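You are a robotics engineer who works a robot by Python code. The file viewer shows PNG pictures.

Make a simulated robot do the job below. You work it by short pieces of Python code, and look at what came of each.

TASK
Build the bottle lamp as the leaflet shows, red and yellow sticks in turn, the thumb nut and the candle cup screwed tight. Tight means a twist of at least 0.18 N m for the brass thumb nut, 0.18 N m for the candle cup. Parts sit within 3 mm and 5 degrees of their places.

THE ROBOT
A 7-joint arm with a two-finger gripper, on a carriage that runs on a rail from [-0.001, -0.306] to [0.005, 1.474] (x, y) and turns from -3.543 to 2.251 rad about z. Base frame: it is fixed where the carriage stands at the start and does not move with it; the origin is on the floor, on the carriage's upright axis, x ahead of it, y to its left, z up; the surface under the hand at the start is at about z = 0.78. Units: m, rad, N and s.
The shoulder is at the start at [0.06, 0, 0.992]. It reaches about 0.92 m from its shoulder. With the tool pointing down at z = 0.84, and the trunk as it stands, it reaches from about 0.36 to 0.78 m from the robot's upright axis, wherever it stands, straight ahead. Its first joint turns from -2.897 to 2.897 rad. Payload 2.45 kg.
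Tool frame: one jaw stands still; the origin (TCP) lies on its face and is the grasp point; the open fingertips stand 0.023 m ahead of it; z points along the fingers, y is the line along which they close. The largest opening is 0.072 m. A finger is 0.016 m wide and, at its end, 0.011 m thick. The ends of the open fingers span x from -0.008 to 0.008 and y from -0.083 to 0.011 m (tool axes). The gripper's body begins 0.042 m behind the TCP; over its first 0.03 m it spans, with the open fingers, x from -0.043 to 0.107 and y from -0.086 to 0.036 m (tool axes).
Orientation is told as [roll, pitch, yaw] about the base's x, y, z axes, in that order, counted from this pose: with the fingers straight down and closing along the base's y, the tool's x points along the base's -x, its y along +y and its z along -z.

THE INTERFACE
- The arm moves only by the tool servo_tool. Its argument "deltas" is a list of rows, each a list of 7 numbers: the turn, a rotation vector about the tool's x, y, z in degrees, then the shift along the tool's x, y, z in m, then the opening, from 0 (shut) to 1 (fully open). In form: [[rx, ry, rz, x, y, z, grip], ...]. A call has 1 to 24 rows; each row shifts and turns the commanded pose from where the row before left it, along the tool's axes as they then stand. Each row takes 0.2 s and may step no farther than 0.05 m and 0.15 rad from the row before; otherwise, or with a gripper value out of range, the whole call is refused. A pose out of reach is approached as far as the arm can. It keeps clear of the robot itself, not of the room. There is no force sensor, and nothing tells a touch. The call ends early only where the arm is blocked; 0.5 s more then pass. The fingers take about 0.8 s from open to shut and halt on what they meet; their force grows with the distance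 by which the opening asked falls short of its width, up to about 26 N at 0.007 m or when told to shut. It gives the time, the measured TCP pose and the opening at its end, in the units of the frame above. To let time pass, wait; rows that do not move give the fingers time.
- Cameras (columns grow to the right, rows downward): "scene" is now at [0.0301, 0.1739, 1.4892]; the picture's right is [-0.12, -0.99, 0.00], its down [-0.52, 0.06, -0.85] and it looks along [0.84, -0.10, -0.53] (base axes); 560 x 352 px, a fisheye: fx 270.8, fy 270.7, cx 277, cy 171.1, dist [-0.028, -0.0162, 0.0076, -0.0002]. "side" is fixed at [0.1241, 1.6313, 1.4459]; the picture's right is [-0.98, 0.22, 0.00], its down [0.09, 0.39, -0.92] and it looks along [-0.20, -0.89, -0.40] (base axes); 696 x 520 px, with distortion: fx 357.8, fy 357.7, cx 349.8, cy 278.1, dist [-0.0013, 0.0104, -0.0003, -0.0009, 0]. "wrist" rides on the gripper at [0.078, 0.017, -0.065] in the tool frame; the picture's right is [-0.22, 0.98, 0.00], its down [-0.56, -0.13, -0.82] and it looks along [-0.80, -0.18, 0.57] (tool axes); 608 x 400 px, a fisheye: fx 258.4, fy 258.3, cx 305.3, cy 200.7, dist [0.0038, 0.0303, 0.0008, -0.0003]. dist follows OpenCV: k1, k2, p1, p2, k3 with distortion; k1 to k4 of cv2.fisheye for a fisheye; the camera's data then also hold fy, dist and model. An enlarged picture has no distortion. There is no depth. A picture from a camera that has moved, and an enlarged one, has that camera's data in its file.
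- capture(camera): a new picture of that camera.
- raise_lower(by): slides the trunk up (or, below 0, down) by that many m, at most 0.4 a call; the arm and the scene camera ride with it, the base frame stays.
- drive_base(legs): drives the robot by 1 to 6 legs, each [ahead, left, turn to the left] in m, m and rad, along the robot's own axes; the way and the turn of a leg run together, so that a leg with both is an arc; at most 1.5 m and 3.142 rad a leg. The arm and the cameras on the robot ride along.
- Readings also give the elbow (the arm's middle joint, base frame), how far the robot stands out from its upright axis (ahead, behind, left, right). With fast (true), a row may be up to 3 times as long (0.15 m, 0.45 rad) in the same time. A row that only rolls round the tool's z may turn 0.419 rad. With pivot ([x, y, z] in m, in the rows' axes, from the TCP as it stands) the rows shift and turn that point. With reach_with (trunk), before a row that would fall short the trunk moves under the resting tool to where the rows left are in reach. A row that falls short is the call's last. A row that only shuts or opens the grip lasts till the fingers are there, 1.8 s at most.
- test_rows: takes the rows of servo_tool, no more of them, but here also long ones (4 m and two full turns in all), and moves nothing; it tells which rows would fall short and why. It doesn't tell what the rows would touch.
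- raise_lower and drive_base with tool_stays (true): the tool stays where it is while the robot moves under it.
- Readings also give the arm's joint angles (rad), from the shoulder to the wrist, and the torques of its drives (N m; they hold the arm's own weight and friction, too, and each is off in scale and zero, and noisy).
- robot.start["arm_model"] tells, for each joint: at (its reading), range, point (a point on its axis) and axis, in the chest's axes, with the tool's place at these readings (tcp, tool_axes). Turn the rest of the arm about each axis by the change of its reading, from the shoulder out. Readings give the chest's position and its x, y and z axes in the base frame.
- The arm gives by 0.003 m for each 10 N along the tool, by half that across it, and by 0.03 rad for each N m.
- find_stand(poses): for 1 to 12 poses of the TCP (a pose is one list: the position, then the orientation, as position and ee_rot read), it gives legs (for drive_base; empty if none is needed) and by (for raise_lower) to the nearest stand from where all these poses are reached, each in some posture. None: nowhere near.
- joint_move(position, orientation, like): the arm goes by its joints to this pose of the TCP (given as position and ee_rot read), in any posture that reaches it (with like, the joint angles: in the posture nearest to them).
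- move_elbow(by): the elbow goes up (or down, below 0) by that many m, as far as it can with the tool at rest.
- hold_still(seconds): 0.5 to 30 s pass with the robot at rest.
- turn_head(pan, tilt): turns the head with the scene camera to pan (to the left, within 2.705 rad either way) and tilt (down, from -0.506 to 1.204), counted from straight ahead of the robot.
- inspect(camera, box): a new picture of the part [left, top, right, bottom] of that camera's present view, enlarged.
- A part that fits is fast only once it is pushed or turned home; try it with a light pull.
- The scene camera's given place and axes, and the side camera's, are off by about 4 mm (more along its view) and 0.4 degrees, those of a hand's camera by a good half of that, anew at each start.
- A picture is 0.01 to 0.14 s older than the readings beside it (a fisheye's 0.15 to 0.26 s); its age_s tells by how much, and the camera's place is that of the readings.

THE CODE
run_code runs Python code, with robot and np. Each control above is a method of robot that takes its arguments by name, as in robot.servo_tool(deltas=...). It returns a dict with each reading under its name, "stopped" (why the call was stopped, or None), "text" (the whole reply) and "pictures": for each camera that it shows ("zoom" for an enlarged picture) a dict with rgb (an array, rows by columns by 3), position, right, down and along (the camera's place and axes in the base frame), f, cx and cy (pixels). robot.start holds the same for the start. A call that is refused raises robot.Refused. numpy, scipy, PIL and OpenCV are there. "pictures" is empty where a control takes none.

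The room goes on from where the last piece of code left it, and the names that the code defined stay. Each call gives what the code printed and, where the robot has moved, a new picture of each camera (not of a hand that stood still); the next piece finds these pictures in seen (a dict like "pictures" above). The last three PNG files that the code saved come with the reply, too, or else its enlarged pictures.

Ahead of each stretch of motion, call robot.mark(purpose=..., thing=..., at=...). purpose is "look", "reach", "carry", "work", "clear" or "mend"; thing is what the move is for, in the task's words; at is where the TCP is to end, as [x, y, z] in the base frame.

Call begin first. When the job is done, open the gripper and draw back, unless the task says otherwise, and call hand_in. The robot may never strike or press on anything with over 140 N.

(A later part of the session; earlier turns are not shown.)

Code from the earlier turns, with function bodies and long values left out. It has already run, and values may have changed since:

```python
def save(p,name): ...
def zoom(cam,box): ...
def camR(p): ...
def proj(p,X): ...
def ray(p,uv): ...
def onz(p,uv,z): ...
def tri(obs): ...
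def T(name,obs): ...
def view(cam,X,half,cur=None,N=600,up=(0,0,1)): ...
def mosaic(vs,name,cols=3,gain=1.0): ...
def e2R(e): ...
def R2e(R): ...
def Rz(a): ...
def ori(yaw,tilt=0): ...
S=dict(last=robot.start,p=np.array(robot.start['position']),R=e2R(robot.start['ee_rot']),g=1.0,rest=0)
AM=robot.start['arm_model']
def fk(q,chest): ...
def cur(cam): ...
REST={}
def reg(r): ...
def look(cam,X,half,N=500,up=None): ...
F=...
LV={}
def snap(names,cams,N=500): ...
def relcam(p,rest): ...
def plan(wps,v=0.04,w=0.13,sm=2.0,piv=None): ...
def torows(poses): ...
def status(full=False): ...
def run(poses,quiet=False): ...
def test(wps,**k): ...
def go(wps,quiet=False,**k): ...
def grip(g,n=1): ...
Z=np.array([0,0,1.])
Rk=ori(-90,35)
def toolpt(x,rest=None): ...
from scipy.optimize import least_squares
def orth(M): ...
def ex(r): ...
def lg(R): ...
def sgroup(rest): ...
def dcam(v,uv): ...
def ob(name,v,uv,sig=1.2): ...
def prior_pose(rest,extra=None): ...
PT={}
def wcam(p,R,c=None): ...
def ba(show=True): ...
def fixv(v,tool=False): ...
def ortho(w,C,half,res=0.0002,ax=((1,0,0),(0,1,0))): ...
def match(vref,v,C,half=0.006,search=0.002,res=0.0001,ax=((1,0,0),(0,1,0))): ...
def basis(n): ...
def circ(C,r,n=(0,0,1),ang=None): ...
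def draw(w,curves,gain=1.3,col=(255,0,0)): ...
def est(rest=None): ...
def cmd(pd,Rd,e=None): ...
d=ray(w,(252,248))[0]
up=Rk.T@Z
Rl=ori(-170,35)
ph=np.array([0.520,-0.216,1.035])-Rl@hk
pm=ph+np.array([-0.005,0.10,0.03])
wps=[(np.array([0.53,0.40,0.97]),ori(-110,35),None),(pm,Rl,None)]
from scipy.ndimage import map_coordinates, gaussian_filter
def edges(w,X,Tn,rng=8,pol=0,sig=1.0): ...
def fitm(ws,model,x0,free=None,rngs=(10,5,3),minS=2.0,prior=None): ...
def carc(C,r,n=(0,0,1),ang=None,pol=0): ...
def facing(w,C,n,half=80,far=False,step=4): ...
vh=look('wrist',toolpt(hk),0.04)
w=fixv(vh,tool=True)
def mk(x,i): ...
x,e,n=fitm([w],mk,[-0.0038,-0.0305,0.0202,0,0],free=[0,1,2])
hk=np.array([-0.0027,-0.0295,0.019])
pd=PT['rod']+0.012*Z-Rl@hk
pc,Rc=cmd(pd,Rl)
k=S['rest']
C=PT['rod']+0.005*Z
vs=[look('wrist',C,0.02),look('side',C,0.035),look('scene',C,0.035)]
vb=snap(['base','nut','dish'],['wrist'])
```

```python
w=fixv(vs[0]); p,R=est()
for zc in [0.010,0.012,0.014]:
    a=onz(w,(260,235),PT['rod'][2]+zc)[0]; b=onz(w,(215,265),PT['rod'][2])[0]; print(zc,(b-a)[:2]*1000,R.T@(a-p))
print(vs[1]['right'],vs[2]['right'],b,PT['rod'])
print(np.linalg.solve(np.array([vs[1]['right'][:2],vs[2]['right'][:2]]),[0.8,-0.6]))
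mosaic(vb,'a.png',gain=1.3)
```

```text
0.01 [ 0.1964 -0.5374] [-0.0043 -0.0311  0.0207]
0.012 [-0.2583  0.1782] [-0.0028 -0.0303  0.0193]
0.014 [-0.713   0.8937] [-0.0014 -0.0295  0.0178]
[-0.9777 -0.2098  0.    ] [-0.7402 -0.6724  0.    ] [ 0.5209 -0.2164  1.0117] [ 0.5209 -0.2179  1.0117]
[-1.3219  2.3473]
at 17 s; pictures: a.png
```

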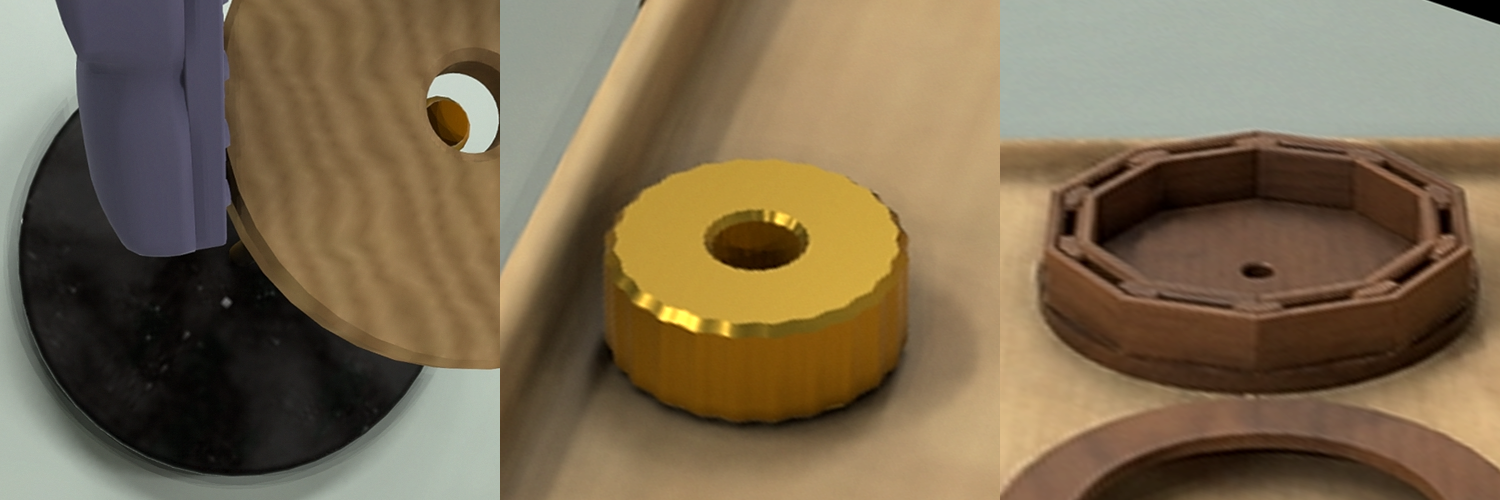

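```python
ob('rod',vs[0],(215,265),3); ob('sp1',vb[0],(226,301)); ob('nut',vb[1],(257,240)); ob('dish',vb[2],(256.5,270))
robot.mark(purpose='carry',thing='cork disc',at=[0.516,-0.247,0.825])
p1=S['p']+np.array([-0.0005,0.0007,-0.003])
go([(p1,S['R'],None,0.004),(p1-0.012*Z,S['R'],None,0.006),(p1-0.06*Z,S['R'],None,0.015)])
C=toolpt(hk)
vs=[look('wrist',C,0.02),look('side',C,0.05),look('scene',C,0.05)]
mosaic(vs,'a.png',gain=1.3)
```

```text
rest 9 t 18.7 pos [ 0.5169 -0.2459  0.9789] meas-cmd mm [ 0.6 -0.3  0.4] rot err deg [-0.15 -0.02 -0.1 ] w 0.0582 stopped None
   q [0.883, 0.768, 0.035, 1.703, 0.864, 0.672, 1.066] tq [0.02, -23.16, -0.32, -6.45, 0.43, 0.39, 0.04] chest z 1.0917
at 19 s; pictures: scene, wrist, side, a.png
```

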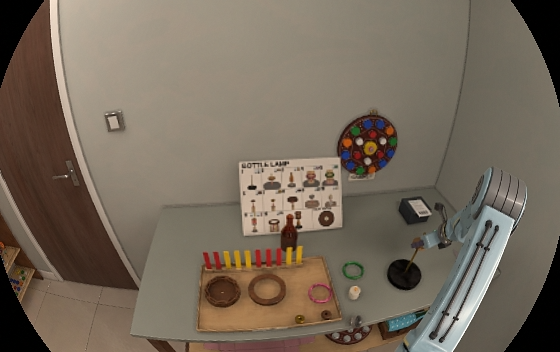

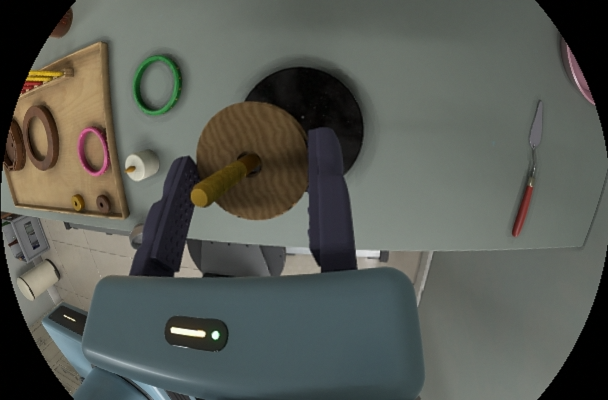

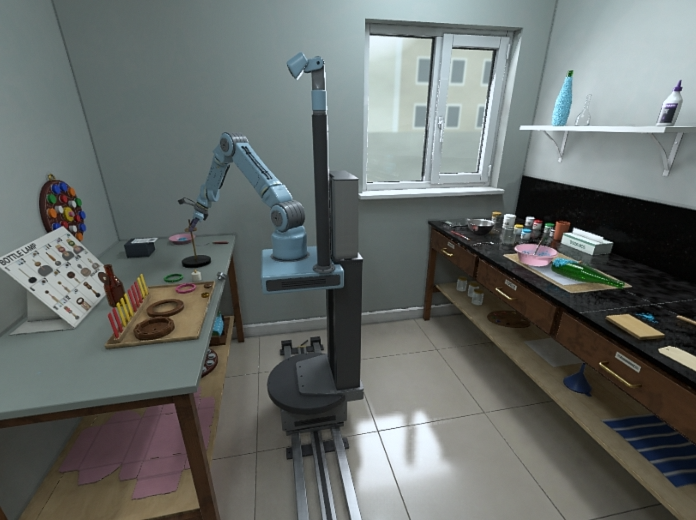

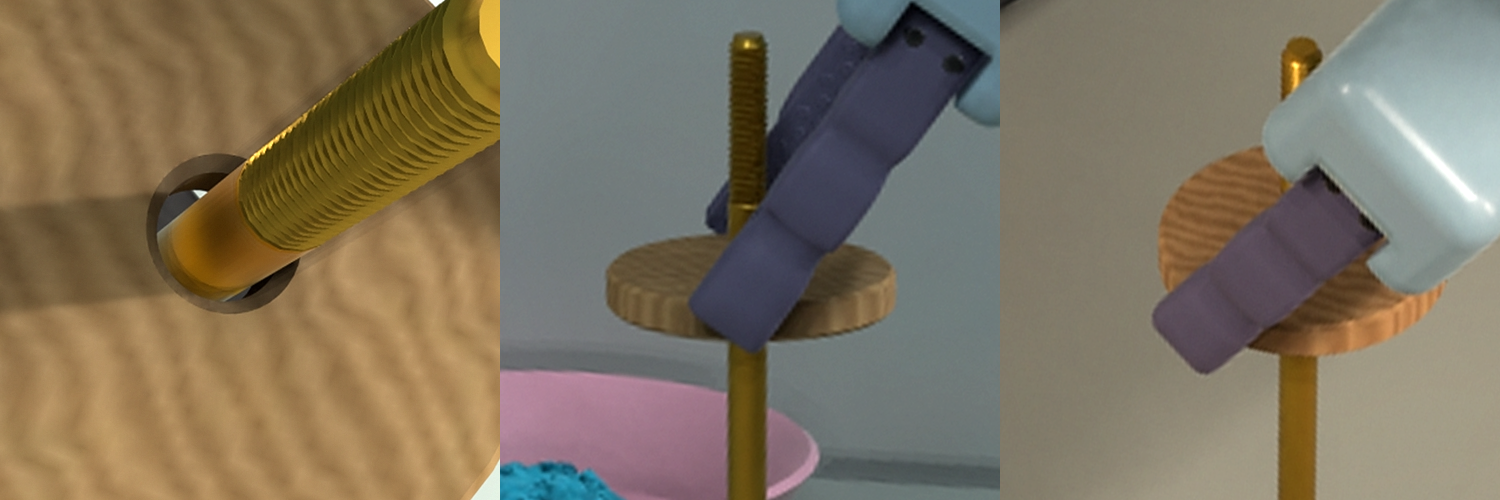

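```python
p1=S['p']+np.array([0.0007,0.0003,0]); p1[2]=0.8255
go([(p1+0.012*Z,S['R'],None,0.02),(p1,S['R'],None,0.006)])
C=toolpt(hk)
vs=[look('wrist',C,0.045),look('side',C,0.08),look('scene',C,0.08)]
mosaic(vs,'a.png',gain=1.5)
```

```text
rest 10 t 21.4 pos [ 0.5181 -0.2459  0.8265] meas-cmd mm [ 1.1 -0.6  1. ] rot err deg [-0.06 -0.01 -0.03] w 0.0582 stopped None
   q [1.011, 1.082, 0.229, 1.649, 1.14, 0.412, 0.763] tq [0.56, -24.68, 1.15, -4.97, 0.19, 0.58, 0.12] chest z 1.092
at 21 s; pictures: scene, wrist, side, a.png
```

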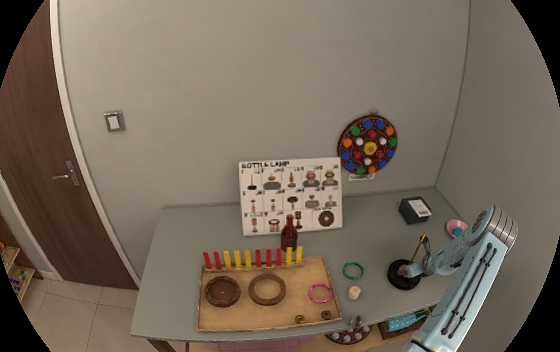

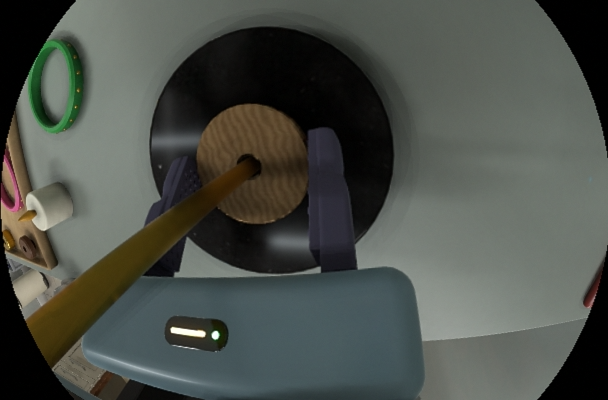

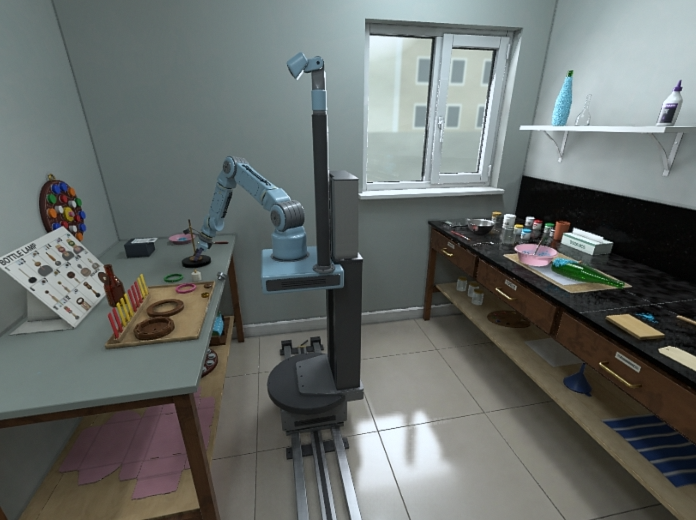

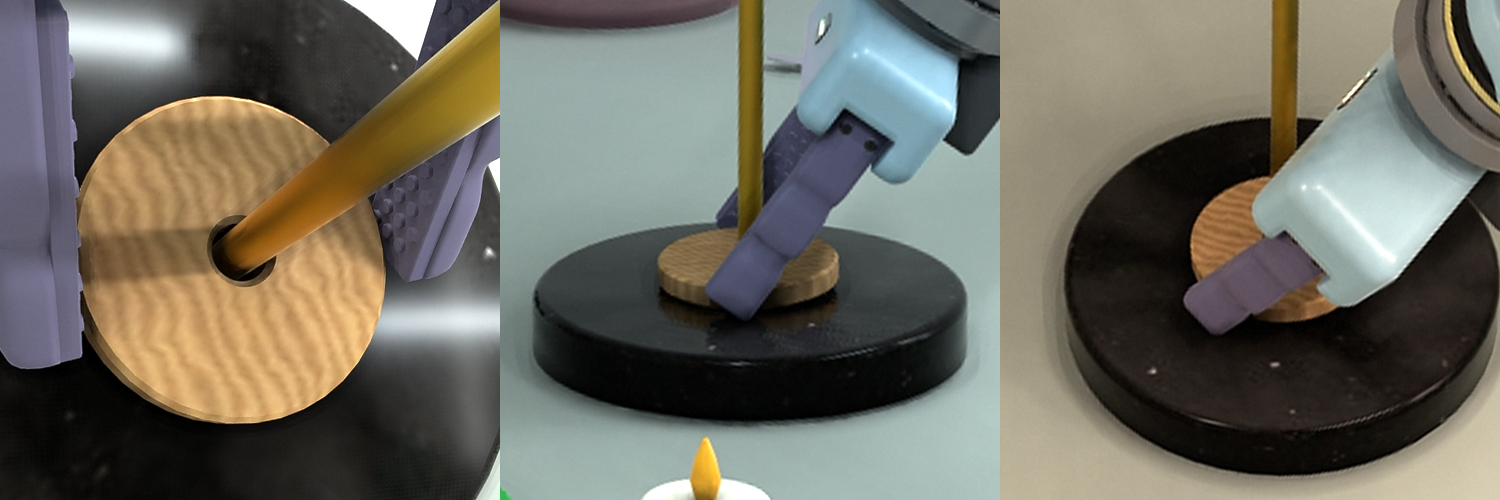

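```python
k=S['rest']
vs=[look('scene',[0.7505,0.193,0.862],0.09),look('scene',[0.7505,0.193,0.785],0.04),look('side',[0.7505,0.193,0.862],0.09)]
LV['bottle','scene',k]=vs[0]; LV['bottle','side',k]=vs[2]
z=look('scene',onz(cur('scene'),(295,177),1.0)[0],0.045)
mosaic(vs+[look('side',[0.7505,0.193,0.79],0.04),z,look('scene',onz(cur('scene'),(312,177),1.0)[0],0.045)],'a.png',gain=1.7)
```

```text
at 21 s; pictures: a.png
```

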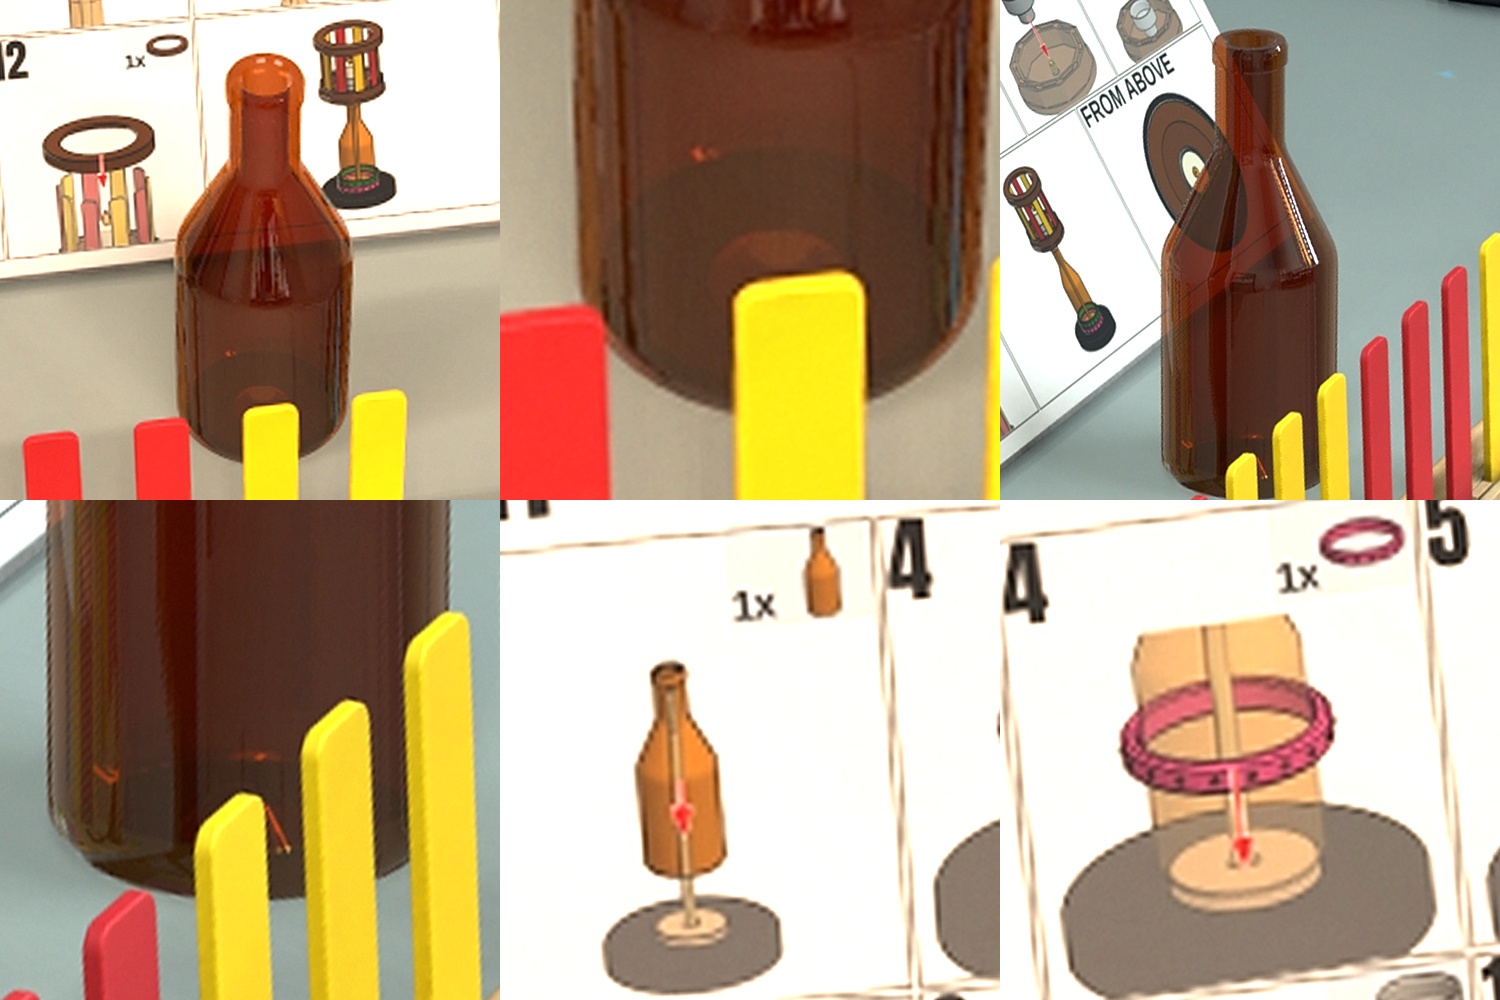

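```python
QR=np.array(AM['range'])
def ik(p,R,q0=None,chest=None):
    st=REST[S['rest']]; q0=st['q'] if q0 is None else q0; chest=st['chest'] if chest is None else chest
    def f(q):
        a,b,_=fk(q,chest); return np.r_[(a-p)*10,lg(b@R.T),0.01*(q-q0),0.03*q[2]]
    s=least_squares(f,q0); return s.x,np.linalg.norm(s.fun[:6])
def iks(lst):
    q=None
    for p,R in lst:
        q,e=ik(np.array(p),R,q); print(np.round(p,3),np.round(q,2),round(e,3))
iks([([0.45,-0.25,0.95],Rl),([0.55,0.0,1.05],ori(-160,15)),([0.75,0.18,0.955],ori(-150)),([0.72,0.18,1.09],ori(-150)),([0.52,-0.23,1.2],ori(-170)),([0.52,-0.23,0.985],ori(-170)),([0.52,-0.23,0.985],ori(-90)),([0.52,-0.23,0.985],ori(0)),([0.52,-0.23,0.985],ori(90))])
```

```text
[ 0.45 -0.25  0.95] [0.99 0.76 0.03 1.84 0.99 0.67 0.81] 0.0
[0.55 0.   1.05] [ 0.28  0.49 -0.09  1.89  0.2   0.69  1.95] 0.0
[0.75  0.18  0.955] [-0.07  1.11 -0.06  0.89 -0.32  1.35  2.26] 0.0
[0.72 0.18 1.09] [-0.05  0.89 -0.01  0.95 -0.45  1.56  2.2 ] 0.0
[ 0.52 -0.23  1.2 ] [ 0.67  0.63 -0.03  1.11 -0.5   1.68  1.76] 0.0
[ 0.52  -0.23   0.985] [ 0.69  0.81  0.    1.44 -0.28  1.03  2.  ] 0.0
[ 0.52  -0.23   0.985] [ 0.73  0.82  0.08  1.44 -0.35  1.03  0.66] 0.0
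[ 0.52  -0.23   0.985] [ 0.75  0.82  0.11  1.44 -0.38  1.04 -0.89] 0.0
[ 0.52  -0.23   0.985] [ 0.75  0.82  0.11  1.44 -0.39  1.04 -2.46] 0.0
at 21 s; pictures: none, as the robot has not moved
```

```python
robot.mark(purpose='clear',thing='cork disc',at=list(S['p']-0.13*S['R'][:,2]))
p0,R_=S['p'].copy(),S['R'].copy()
run([(p0,R_,0.9),(p0+0.0015*R_[:,1],R_,1.0)],quiet=True)
p1=p0+0.002*R_[:,1]
Rb=ori(-150); ph=np.array([*PT['mouth'][:2],0.993])-Rb@[0,-0.017,0]
robot.mark(purpose='reach',thing='bottle',at=list(ph-0.038*Z))
go([(p1-0.02*R_[:,2],R_,1.0,0.02),(p1-0.14*R_[:,2],R_,1.0),(np.array([0.48,-0.08,1.04]),ori(-165,25),0.8),(ph+np.array([-0.03,-0.03,0.03]),Rb,0.6),(ph,Rb,0.6,0.025)],v=0.045)
k=S['rest']; F['mouth']=(PT['mouth'],0.025)
vs=snap(['mouth','nut','dish','rodtop'],['wrist'])+snap(['rodtop','base'],['scene'])
mosaic(vs,'a.png',gain=1.3)
```

```text
rest 12 t 27.1 pos [0.7597 0.1775 0.9934] meas-cmd mm [ 0.7 -0.9  0.4] rot err deg [-0.01  0.13 -0.29] w 0.0429 stopped None
   q [-0.166, 1.129, -0.368, 0.78, -0.098, 1.524, 2.075] tq [0.27, -29.3, -2.81, -7.64, 0.24, 0.03, -0.02] chest z 1.0921
at 27 s; pictures: scene, wrist, side, a.png
```

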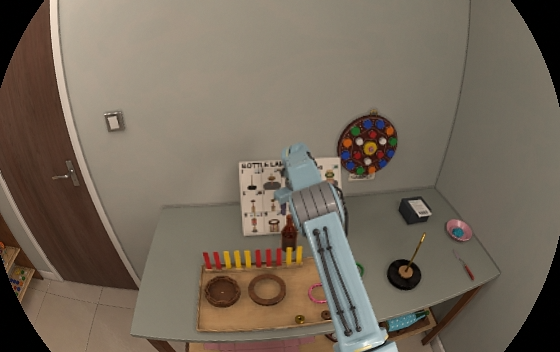

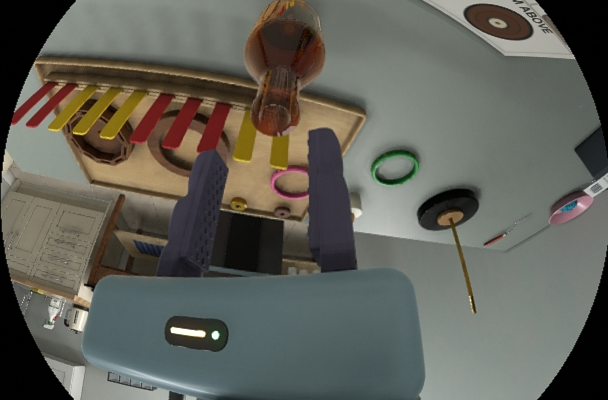

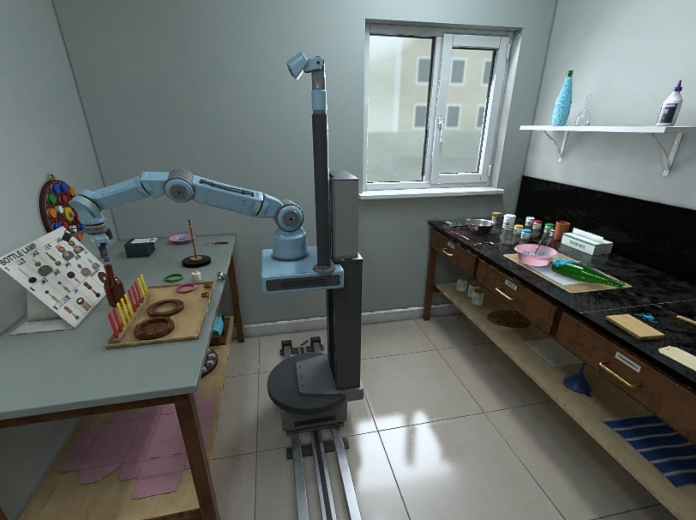

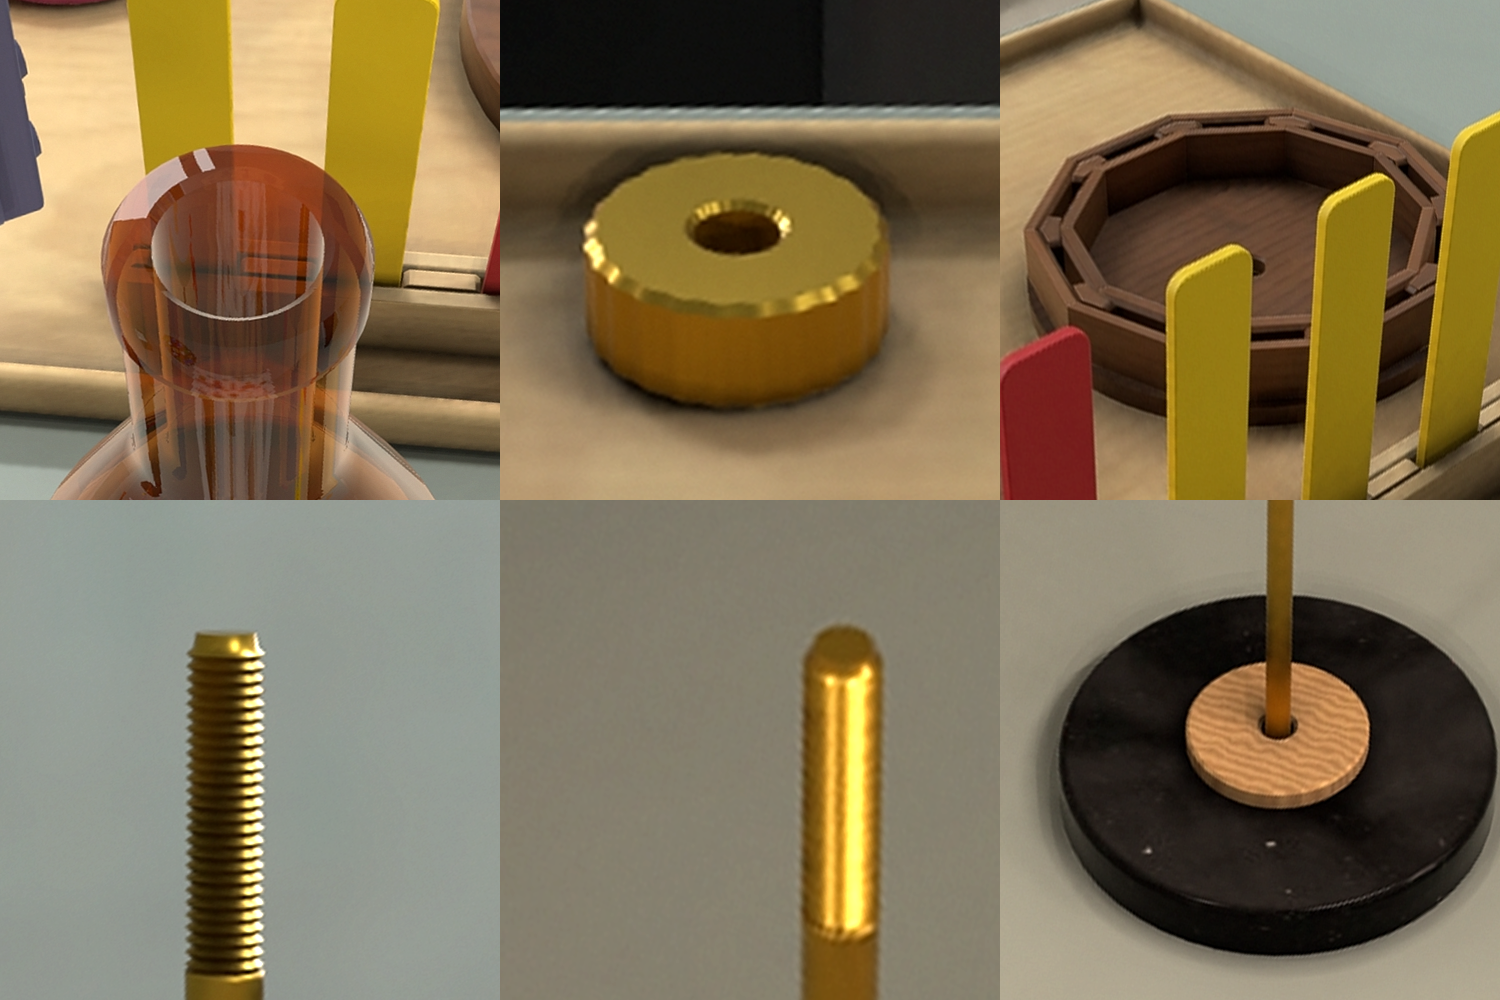

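```python
ob('mouth',vs[0],(237.5,249),2); ob('nut',vs[1],(240,226.5)); ob('rod',vs[3],(226,134)); ob('rod',vs[4],(343,148),2); ob('sp3',vs[5],(271,344)); ob('sp4',vs[5],(147,350))
ba(show=['rod','mouth','nut','sp3','sp4'])
pd=PT['mouth']-Rb@[0,-0.0155,0.008]
pc,Rc=cmd(pd,Rb); print(pd,pc)
```

```text
cost 94.47404813476362 n 398 wrist [-0.04 -2.75  1.99  4.23 -1.16  1.22] +- [0.36 0.3  0.41 0.76 0.77 0.71] pad [-0.26  0.32]
side [-4.   5.8  0.4 -4.5  1.2  1.9] scene [-4.3  1.3  8.2  0.6  1.8  6.7]
mouth [0.7501 0.1934 0.9451] +- [0.4 0.4 0.5] [('wr2', 0.2), ('sc2', 1.0), ('si0', 0.84), ('wr7', 0.1), ('wr12', 0.07)]
nut [0.4195 0.2053 0.7964] +- [0.3 0.3 0.6] [('wr2', 0.06), ('wr0', 0.04), ('si0', 0.22), ('sc0', 0.11), ('wr7', 0.06), ('sc7', 0.14), ('wr8', 0.1), ('wr12', 0.1)]
rod [ 0.5207 -0.2168  1.0112] +- [0.4 0.5 0.6] [('wr2', 0.1), ('wr0', 0.05), ('sc3', 0.11), ('si3', 0.31), ('wr7', 0.11), ('wr8', 0.22), ('wr12', 0.03), ('sc12', 0.29)]
sp3 [ 0.4936 -0.1845  0.8019] +- [0.4 0.6 0.7] [('wr2', 0.07), ('wr0', 0.01), ('sc3', 0.18), ('si3', 0.29), ('wr7', 0.05), ('sc12', 0.27)]
sp4 [ 0.5196 -0.1564  0.802 ] +- [0.4 0.5 0.7] [('wr2', 0.11), ('wr0', 0.13), ('sc3', 0.26), ('si3', 0.08), ('wr7', 0.17), ('sc12', 0.12)]
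[0.7579 0.18   0.9531] [0.7568 0.1814 0.9522]
at 27 s; pictures: none, as the robot has not moved
```

```python
po=plan([(pc+0.015*Z,Rc,0.55,0.02),(pc,Rc,0.5,0.012)])
p1=pc-0.0016*Rc[:,1]
po+=[(p1,Rc,0.42),(p1,Rc,0.2),(p1,Rc,0.2)]
run(po)
C=PT['mouth']-0.004*Z
vs=[look('wrist',C,0.025),look('side',[0.7505,0.193,0.875],0.1),look('scene',C,0.04)]
mosaic(vs,'a.png',gain=1.3)
```

```text
rest 13 t 29.2 pos [0.7574 0.1842 0.9522] meas-cmd mm [ 1.4  1.5 -0. ] rot err deg [-0.    0.24  0.07] w 0.0249 stopped None
   q [-0.178, 1.164, -0.356, 0.829, -0.052, 1.417, 2.103] tq [0.28, -28.59, -3.17, -7.84, 0.11, 0.09, 0.06] chest z 1.0921
at 29 s; pictures: scene, wrist, side, a.png
```

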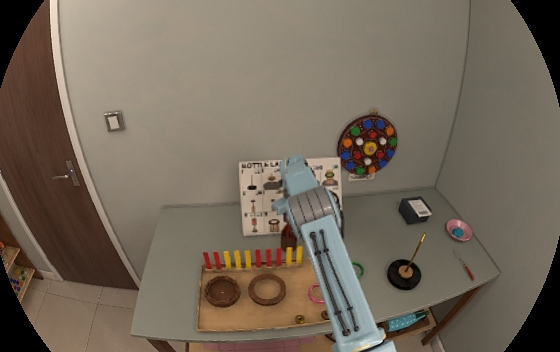

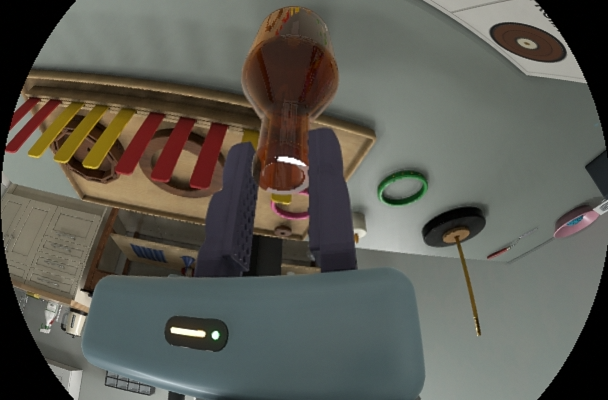

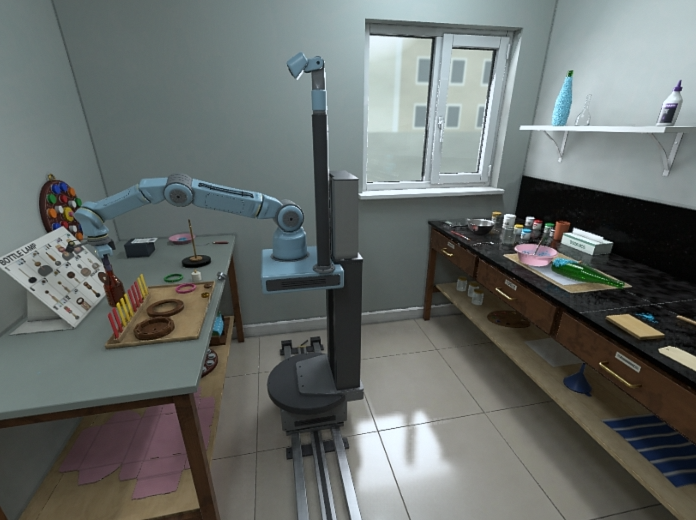

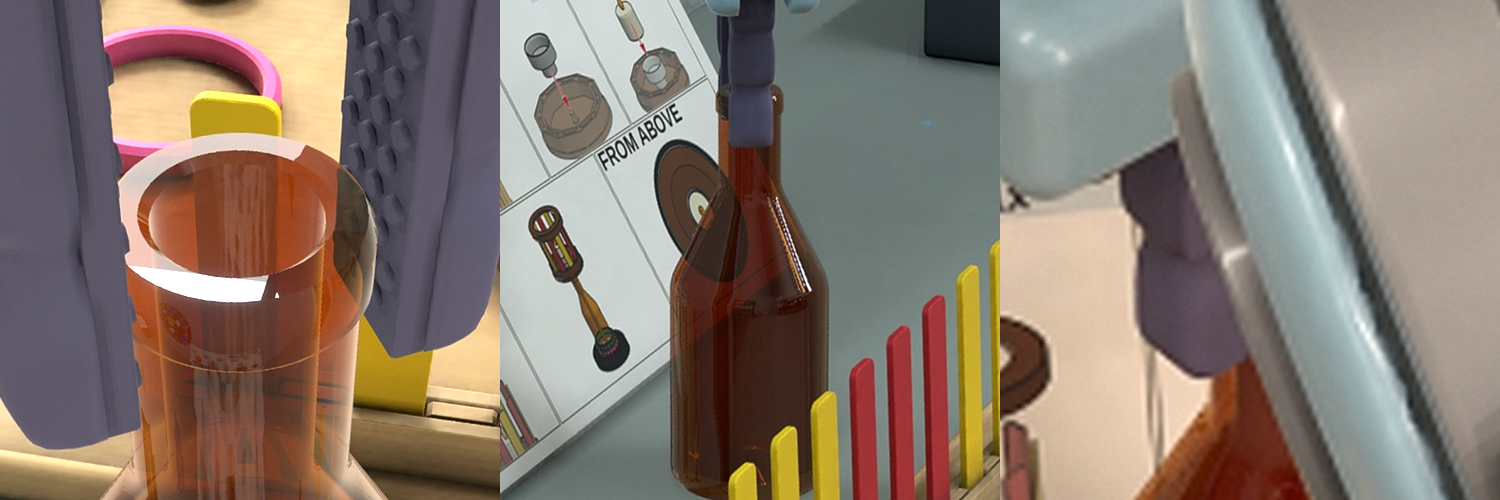

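```python
hb=np.array([0,-0.0125,0.1725])
pd=PT['rod']+0.015*Z-Rb@hb
robot.mark(purpose='carry',thing='bottle',at=[pd[0],pd[1],0.98])
p0=S['p'].copy()
wps=[(p0+np.array([-0.002,0,0.025]),Rb,None,0.015),(np.array([0.725,0.14,1.09]),Rb,None,0.03),(np.array([0.58,-0.12,1.21]),Rb,None,0.04),(pd+0.008*Z,Rb,None,0.03),(pd,Rb,None,0.01)]
go(wps)
C=PT['rod']+0.01*Z
vs=[look('wrist',C,0.045,up=(0,0,1)),look('side',C,0.045),look('scene',C,0.045),look('wrist',C+0.08*Z,0.09,up=(0,0,1)),look('side',C+0.08*Z,0.11),look('scene',C+0.08*Z,0.11)]
mosaic(vs,'a.png',gain=1.5)
```

```text
rest 14 t 33.7 pos [ 0.5285 -0.2291  1.1998] meas-cmd mm [ 1.6 -1.4  1.1] rot err deg [-0.06  0.1  -0.17] w 0.0249 stopped None
   q [0.464, 0.672, -0.424, 1.082, -0.269, 1.726, 1.25] tq [-0.33, -24.08, -3.42, -8.61, 0.03, 0.18, 0.07] chest z 1.0923
at 34 s; pictures: scene, wrist, side, a.png
```

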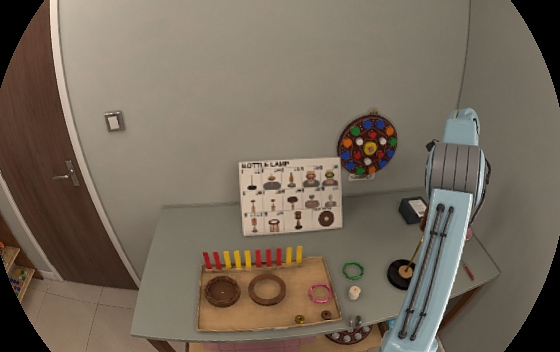

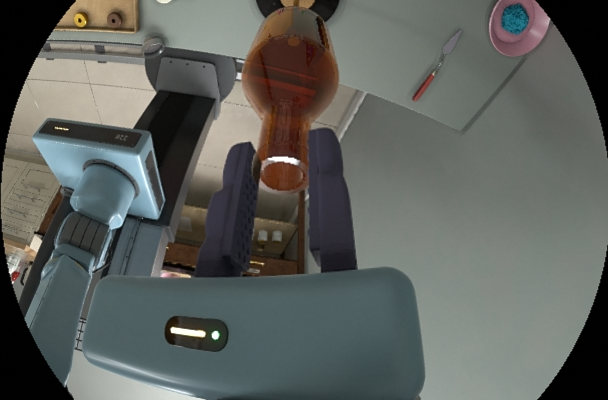

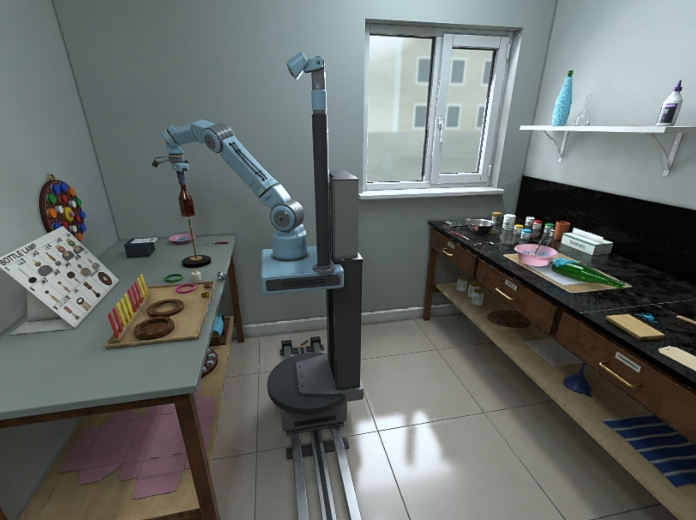

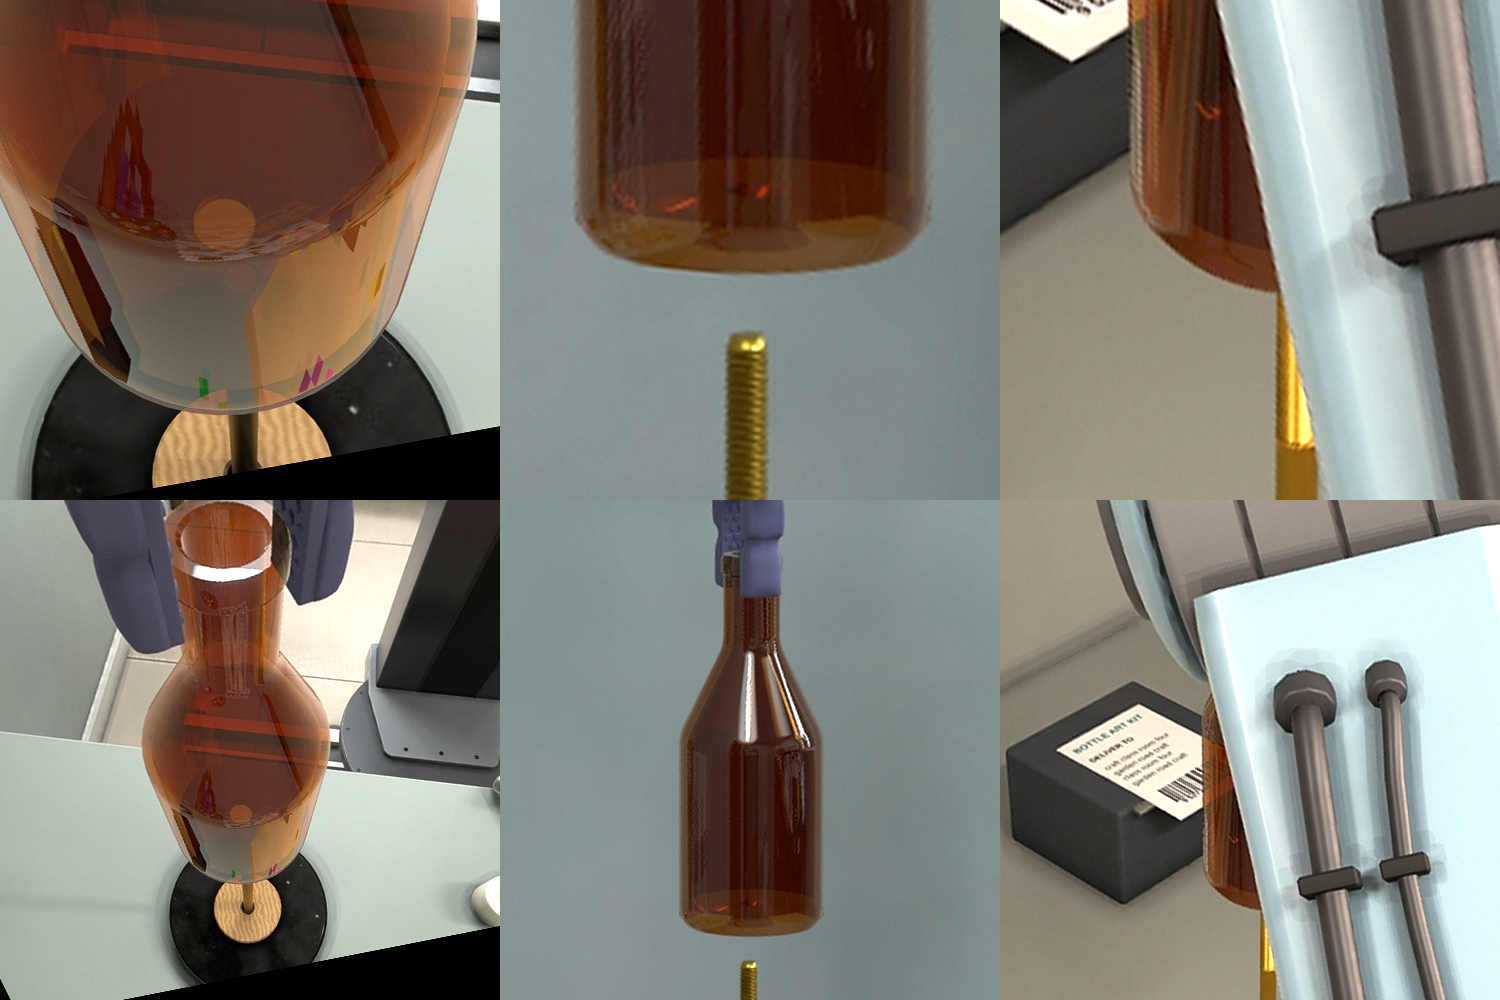

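```python
def latoff(v,uv1,z1,uv2,z2):
    "sideways offset (across the view) of point 2 from point 1, and the unit vector for it"
    w=fixv(v); d=ray(w,uv1)[0]; r=np.array([d[1],-d[0]]); r/=np.linalg.norm(r)
    a=onz(w,uv1,z1)[0]; b=onz(w,uv2,z2)[0]; return r,float((b-a)[:2]@r),(b-a)[:2]
r1,o1,full=latoff(vs[0],(224,225),PT['rod'][2]+0.022,(241,275),PT['rod'][2]); print(r1,o1,full)
r2=vs[1]['right'][:2]; o2=-0.0012
dx=np.linalg.solve(np.array([r1,r2]),[o1,o2]); print(dx)
# scene check: left edge of the bottle vs left edge of the rod
print('scene', (1277-1130)*0.18-28, vs[2]['right'], dx@vs[2]['right'][:2])
```

```text
[-0.1801  0.9837] 0.0026628601696788096 [0.0014 0.003 ]
[0.0006 0.0028]
scene -1.5400000000000027 [-0.7397 -0.673   0.    ] -0.002358508871308557
at 34 s; pictures: none, as the robot has not moved
```

```python
p1=S['p']+np.array([0.0007,0.0024,-0.006])
go([(p1,S['R'],None,0.005),(p1-0.02*Z,S['R'],None,0.008),(p1-0.09*Z,S['R'],None,0.02)])
C=np.array([*PT['rod'][:2],0.95])
vs=[look('wrist',C-0.02*Z,0.05,up=(0,0,1)),look('side',C+0.06*Z,0.11),look('scene',C,0.08)]
mosaic(vs,'a.png',gain=1.5)
```

```text
rest 15 t 36.7 pos [ 0.5289 -0.2269  1.1048] meas-cmd mm [ 1.3 -1.6  2.1] rot err deg [-0.06  0.1  -0.23] w 0.0249 stopped None
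   q [0.44, 0.721, -0.417, 1.299, -0.106, 1.4, 1.347] tq [0.35, -24.37, -3.56, -8.3, -0.03, 0.29, -0.02] chest z 1.0923
at 37 s; pictures: scene, wrist, side, a.png
```

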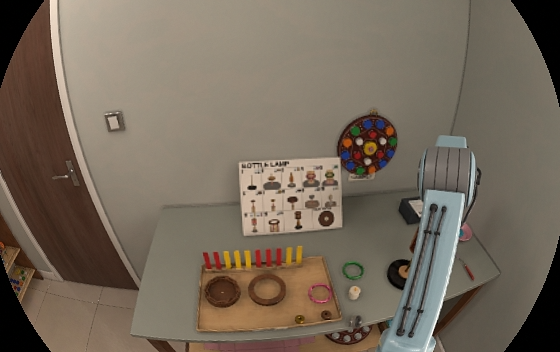

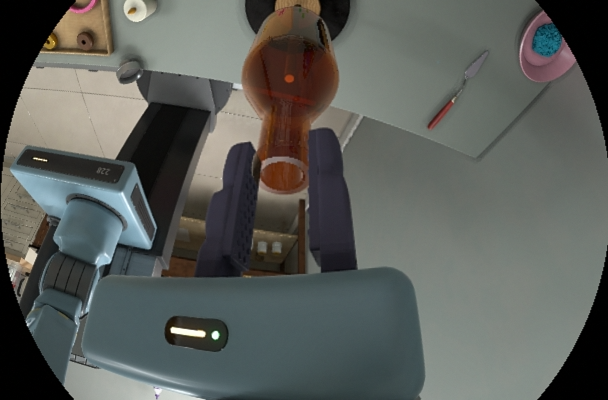

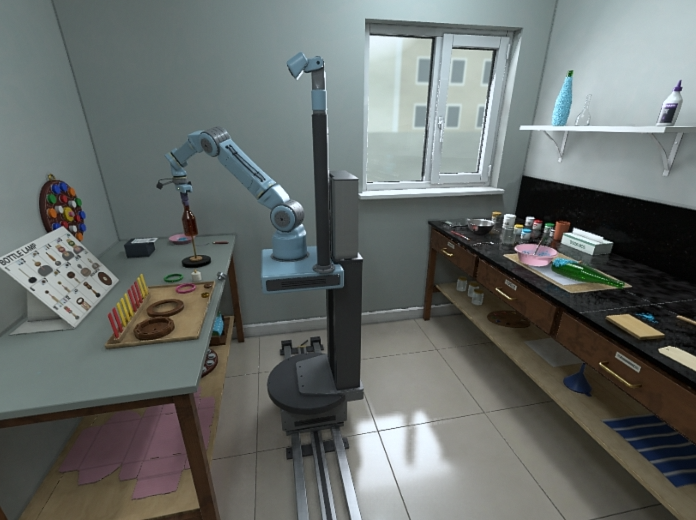

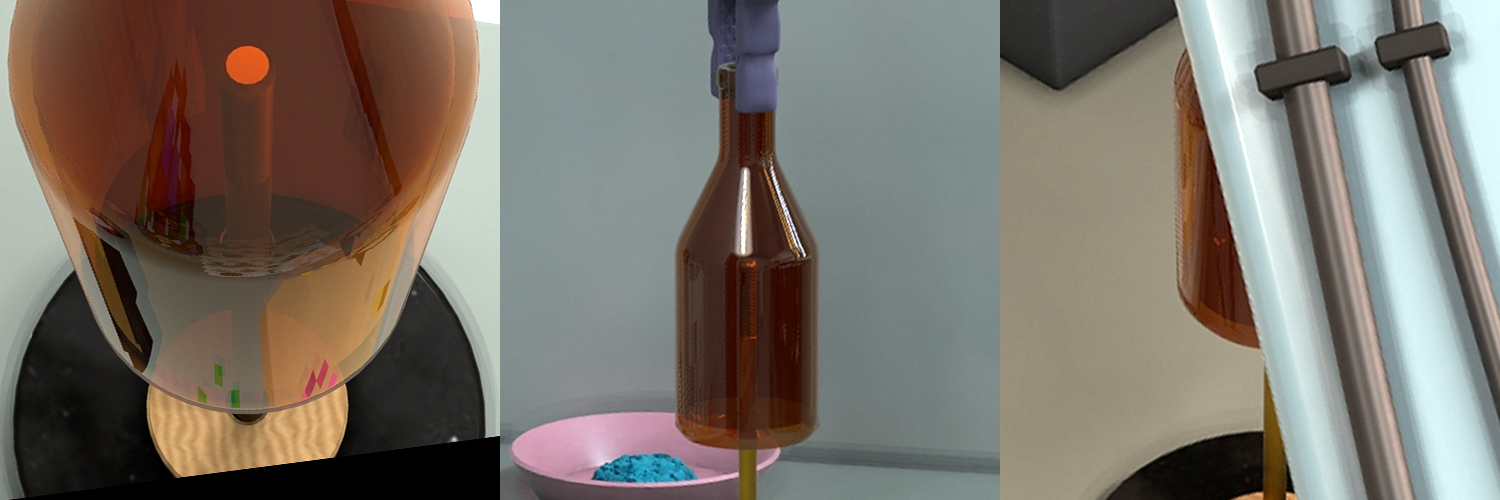

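```python
p1=S['p']+np.array([-0.0002,0.0006,0]); p1[2]=0.9792
go([(p1+0.012*Z,S['R'],None,0.02),(p1,S['R'],None,0.005)])
C=np.array([*PT['rod'][:2],0.985])
vs=[look('wrist',C,0.035,up=(0,0,1)),look('side',C,0.05),look('side',C-0.17*Z,0.05)]
mosaic(vs,'a.png',gain=1.5)
```

```text
rest 16 t 38.9 pos [ 0.5278 -0.2248  0.9827] meas-cmd mm [ 0.4 -0.1  3.5] rot err deg [-0.21  0.14 -0.23] w 0.0249 stopped None
   q [0.461, 0.852, -0.361, 1.436, 0.051, 1.07, 1.417] tq [-0.46, -23.44, -3.06, -6.2, 0.09, 0.35, 0.02] chest z 1.0919
at 39 s; pictures: scene, wrist, side, a.png
```

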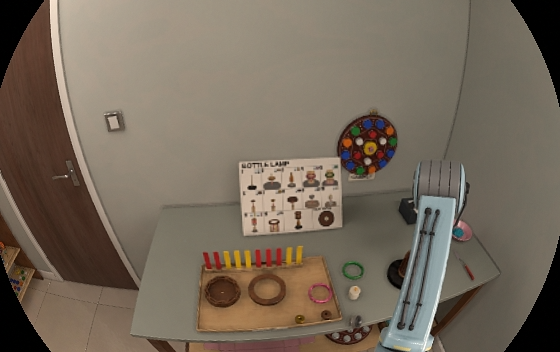

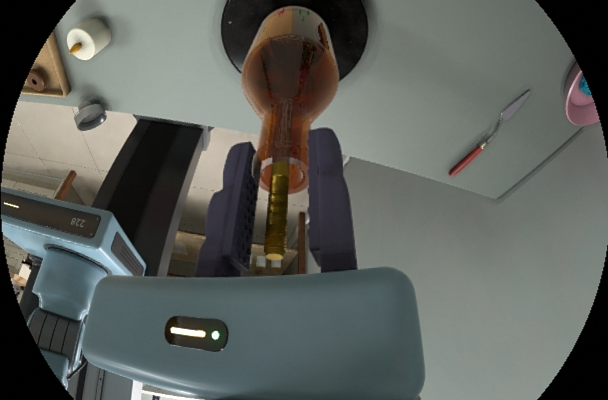

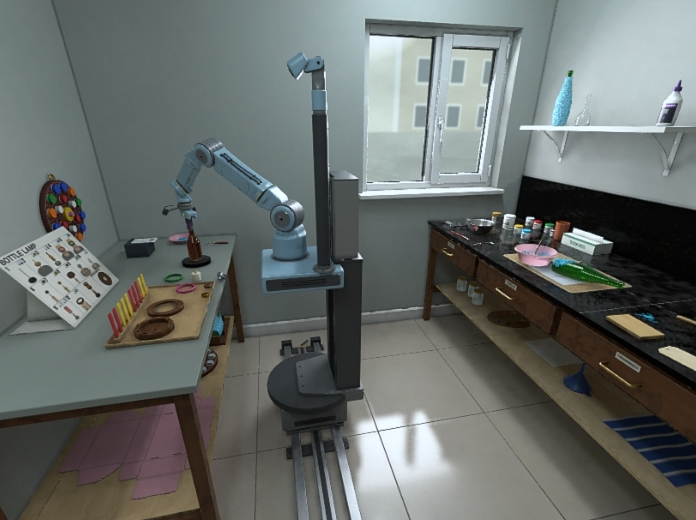

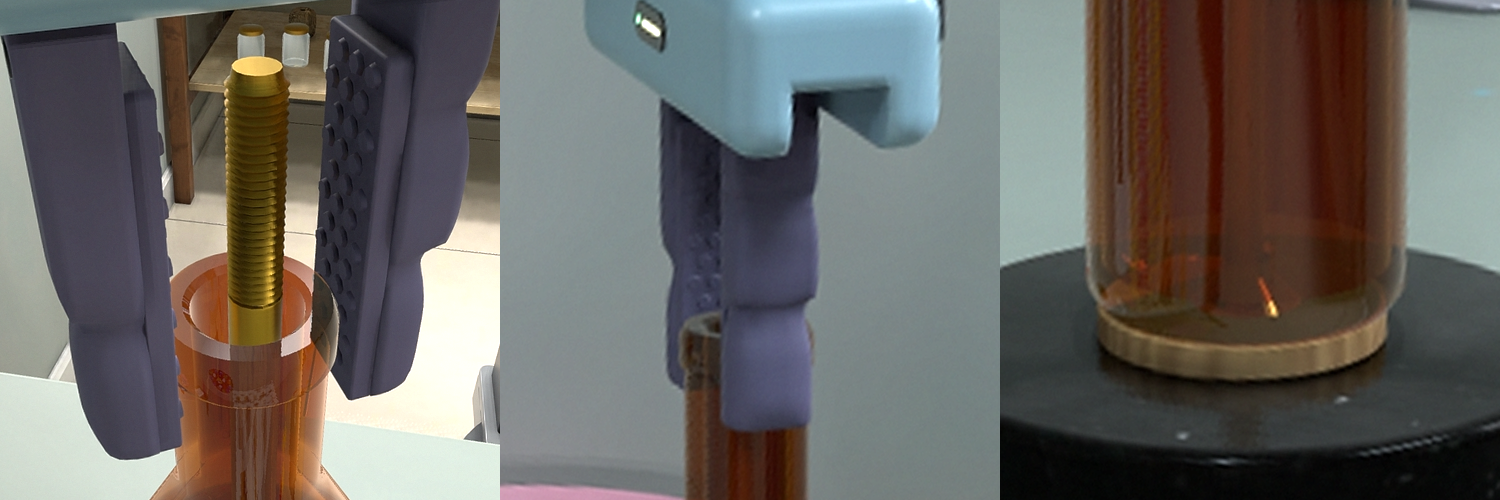

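```python
ob('rod',vs[0],(257,66),2)
def ringmodel(ws):
    # x: centre x,y, z bottom, R out, R in, height, chamfer
    def m(x,i):
        w=ws[i]; C=np.array([x[0],x[1],x[2]]); n=Z
        return [carc(C+(x[5]-x[6])*Z,x[3],n,np.r_[facing(w,C,n,25)+90,facing(w,C,n,25)-90]), carc(C+x[6]*Z,x[3],n,facing(w,C,n,50)), carc(C+0.0005*Z,x[4],n,facing(w,C,n,50,True)), carc(C+(x[5]-0.0005)*Z,x[4],n,facing(w,C,n,50))]
    return m
ims=[]; RING={}
for n,x0 in [('pink',[0.509,0.123,0.784,0.04,0.0335,0.01,0.002]),('green',[0.592,-0.025,0.780,0.04,0.0335,0.01,0.002])]:
    ws=[fixv(LV[n,'wrist',r]) for r in (0,2,7)]
    m=ringmodel(ws); x,e,c=fitm(ws,m,x0,free=[0,1],rngs=(25,15,8)); x,e,c=fitm(ws,m,x,free=[0,1,2,3,4,5]); print(n,x,e,c); RING[n]=x
    ims+=[draw(w,[c[0] for c in m(x,i)],col=(0,0,255)) for i,w in enumerate(ws)]
mosaic(ims,'a.png')
```

```text
pink [0.5108 0.1203 0.7847 0.0401 0.0342 0.0113 0.002 ] 0.43786934060853044 295
green [ 0.5912 -0.0258  0.7799  0.0402  0.0341  0.0114  0.002 ] 0.5380903600266197 288
at 39 s; pictures: a.png
```

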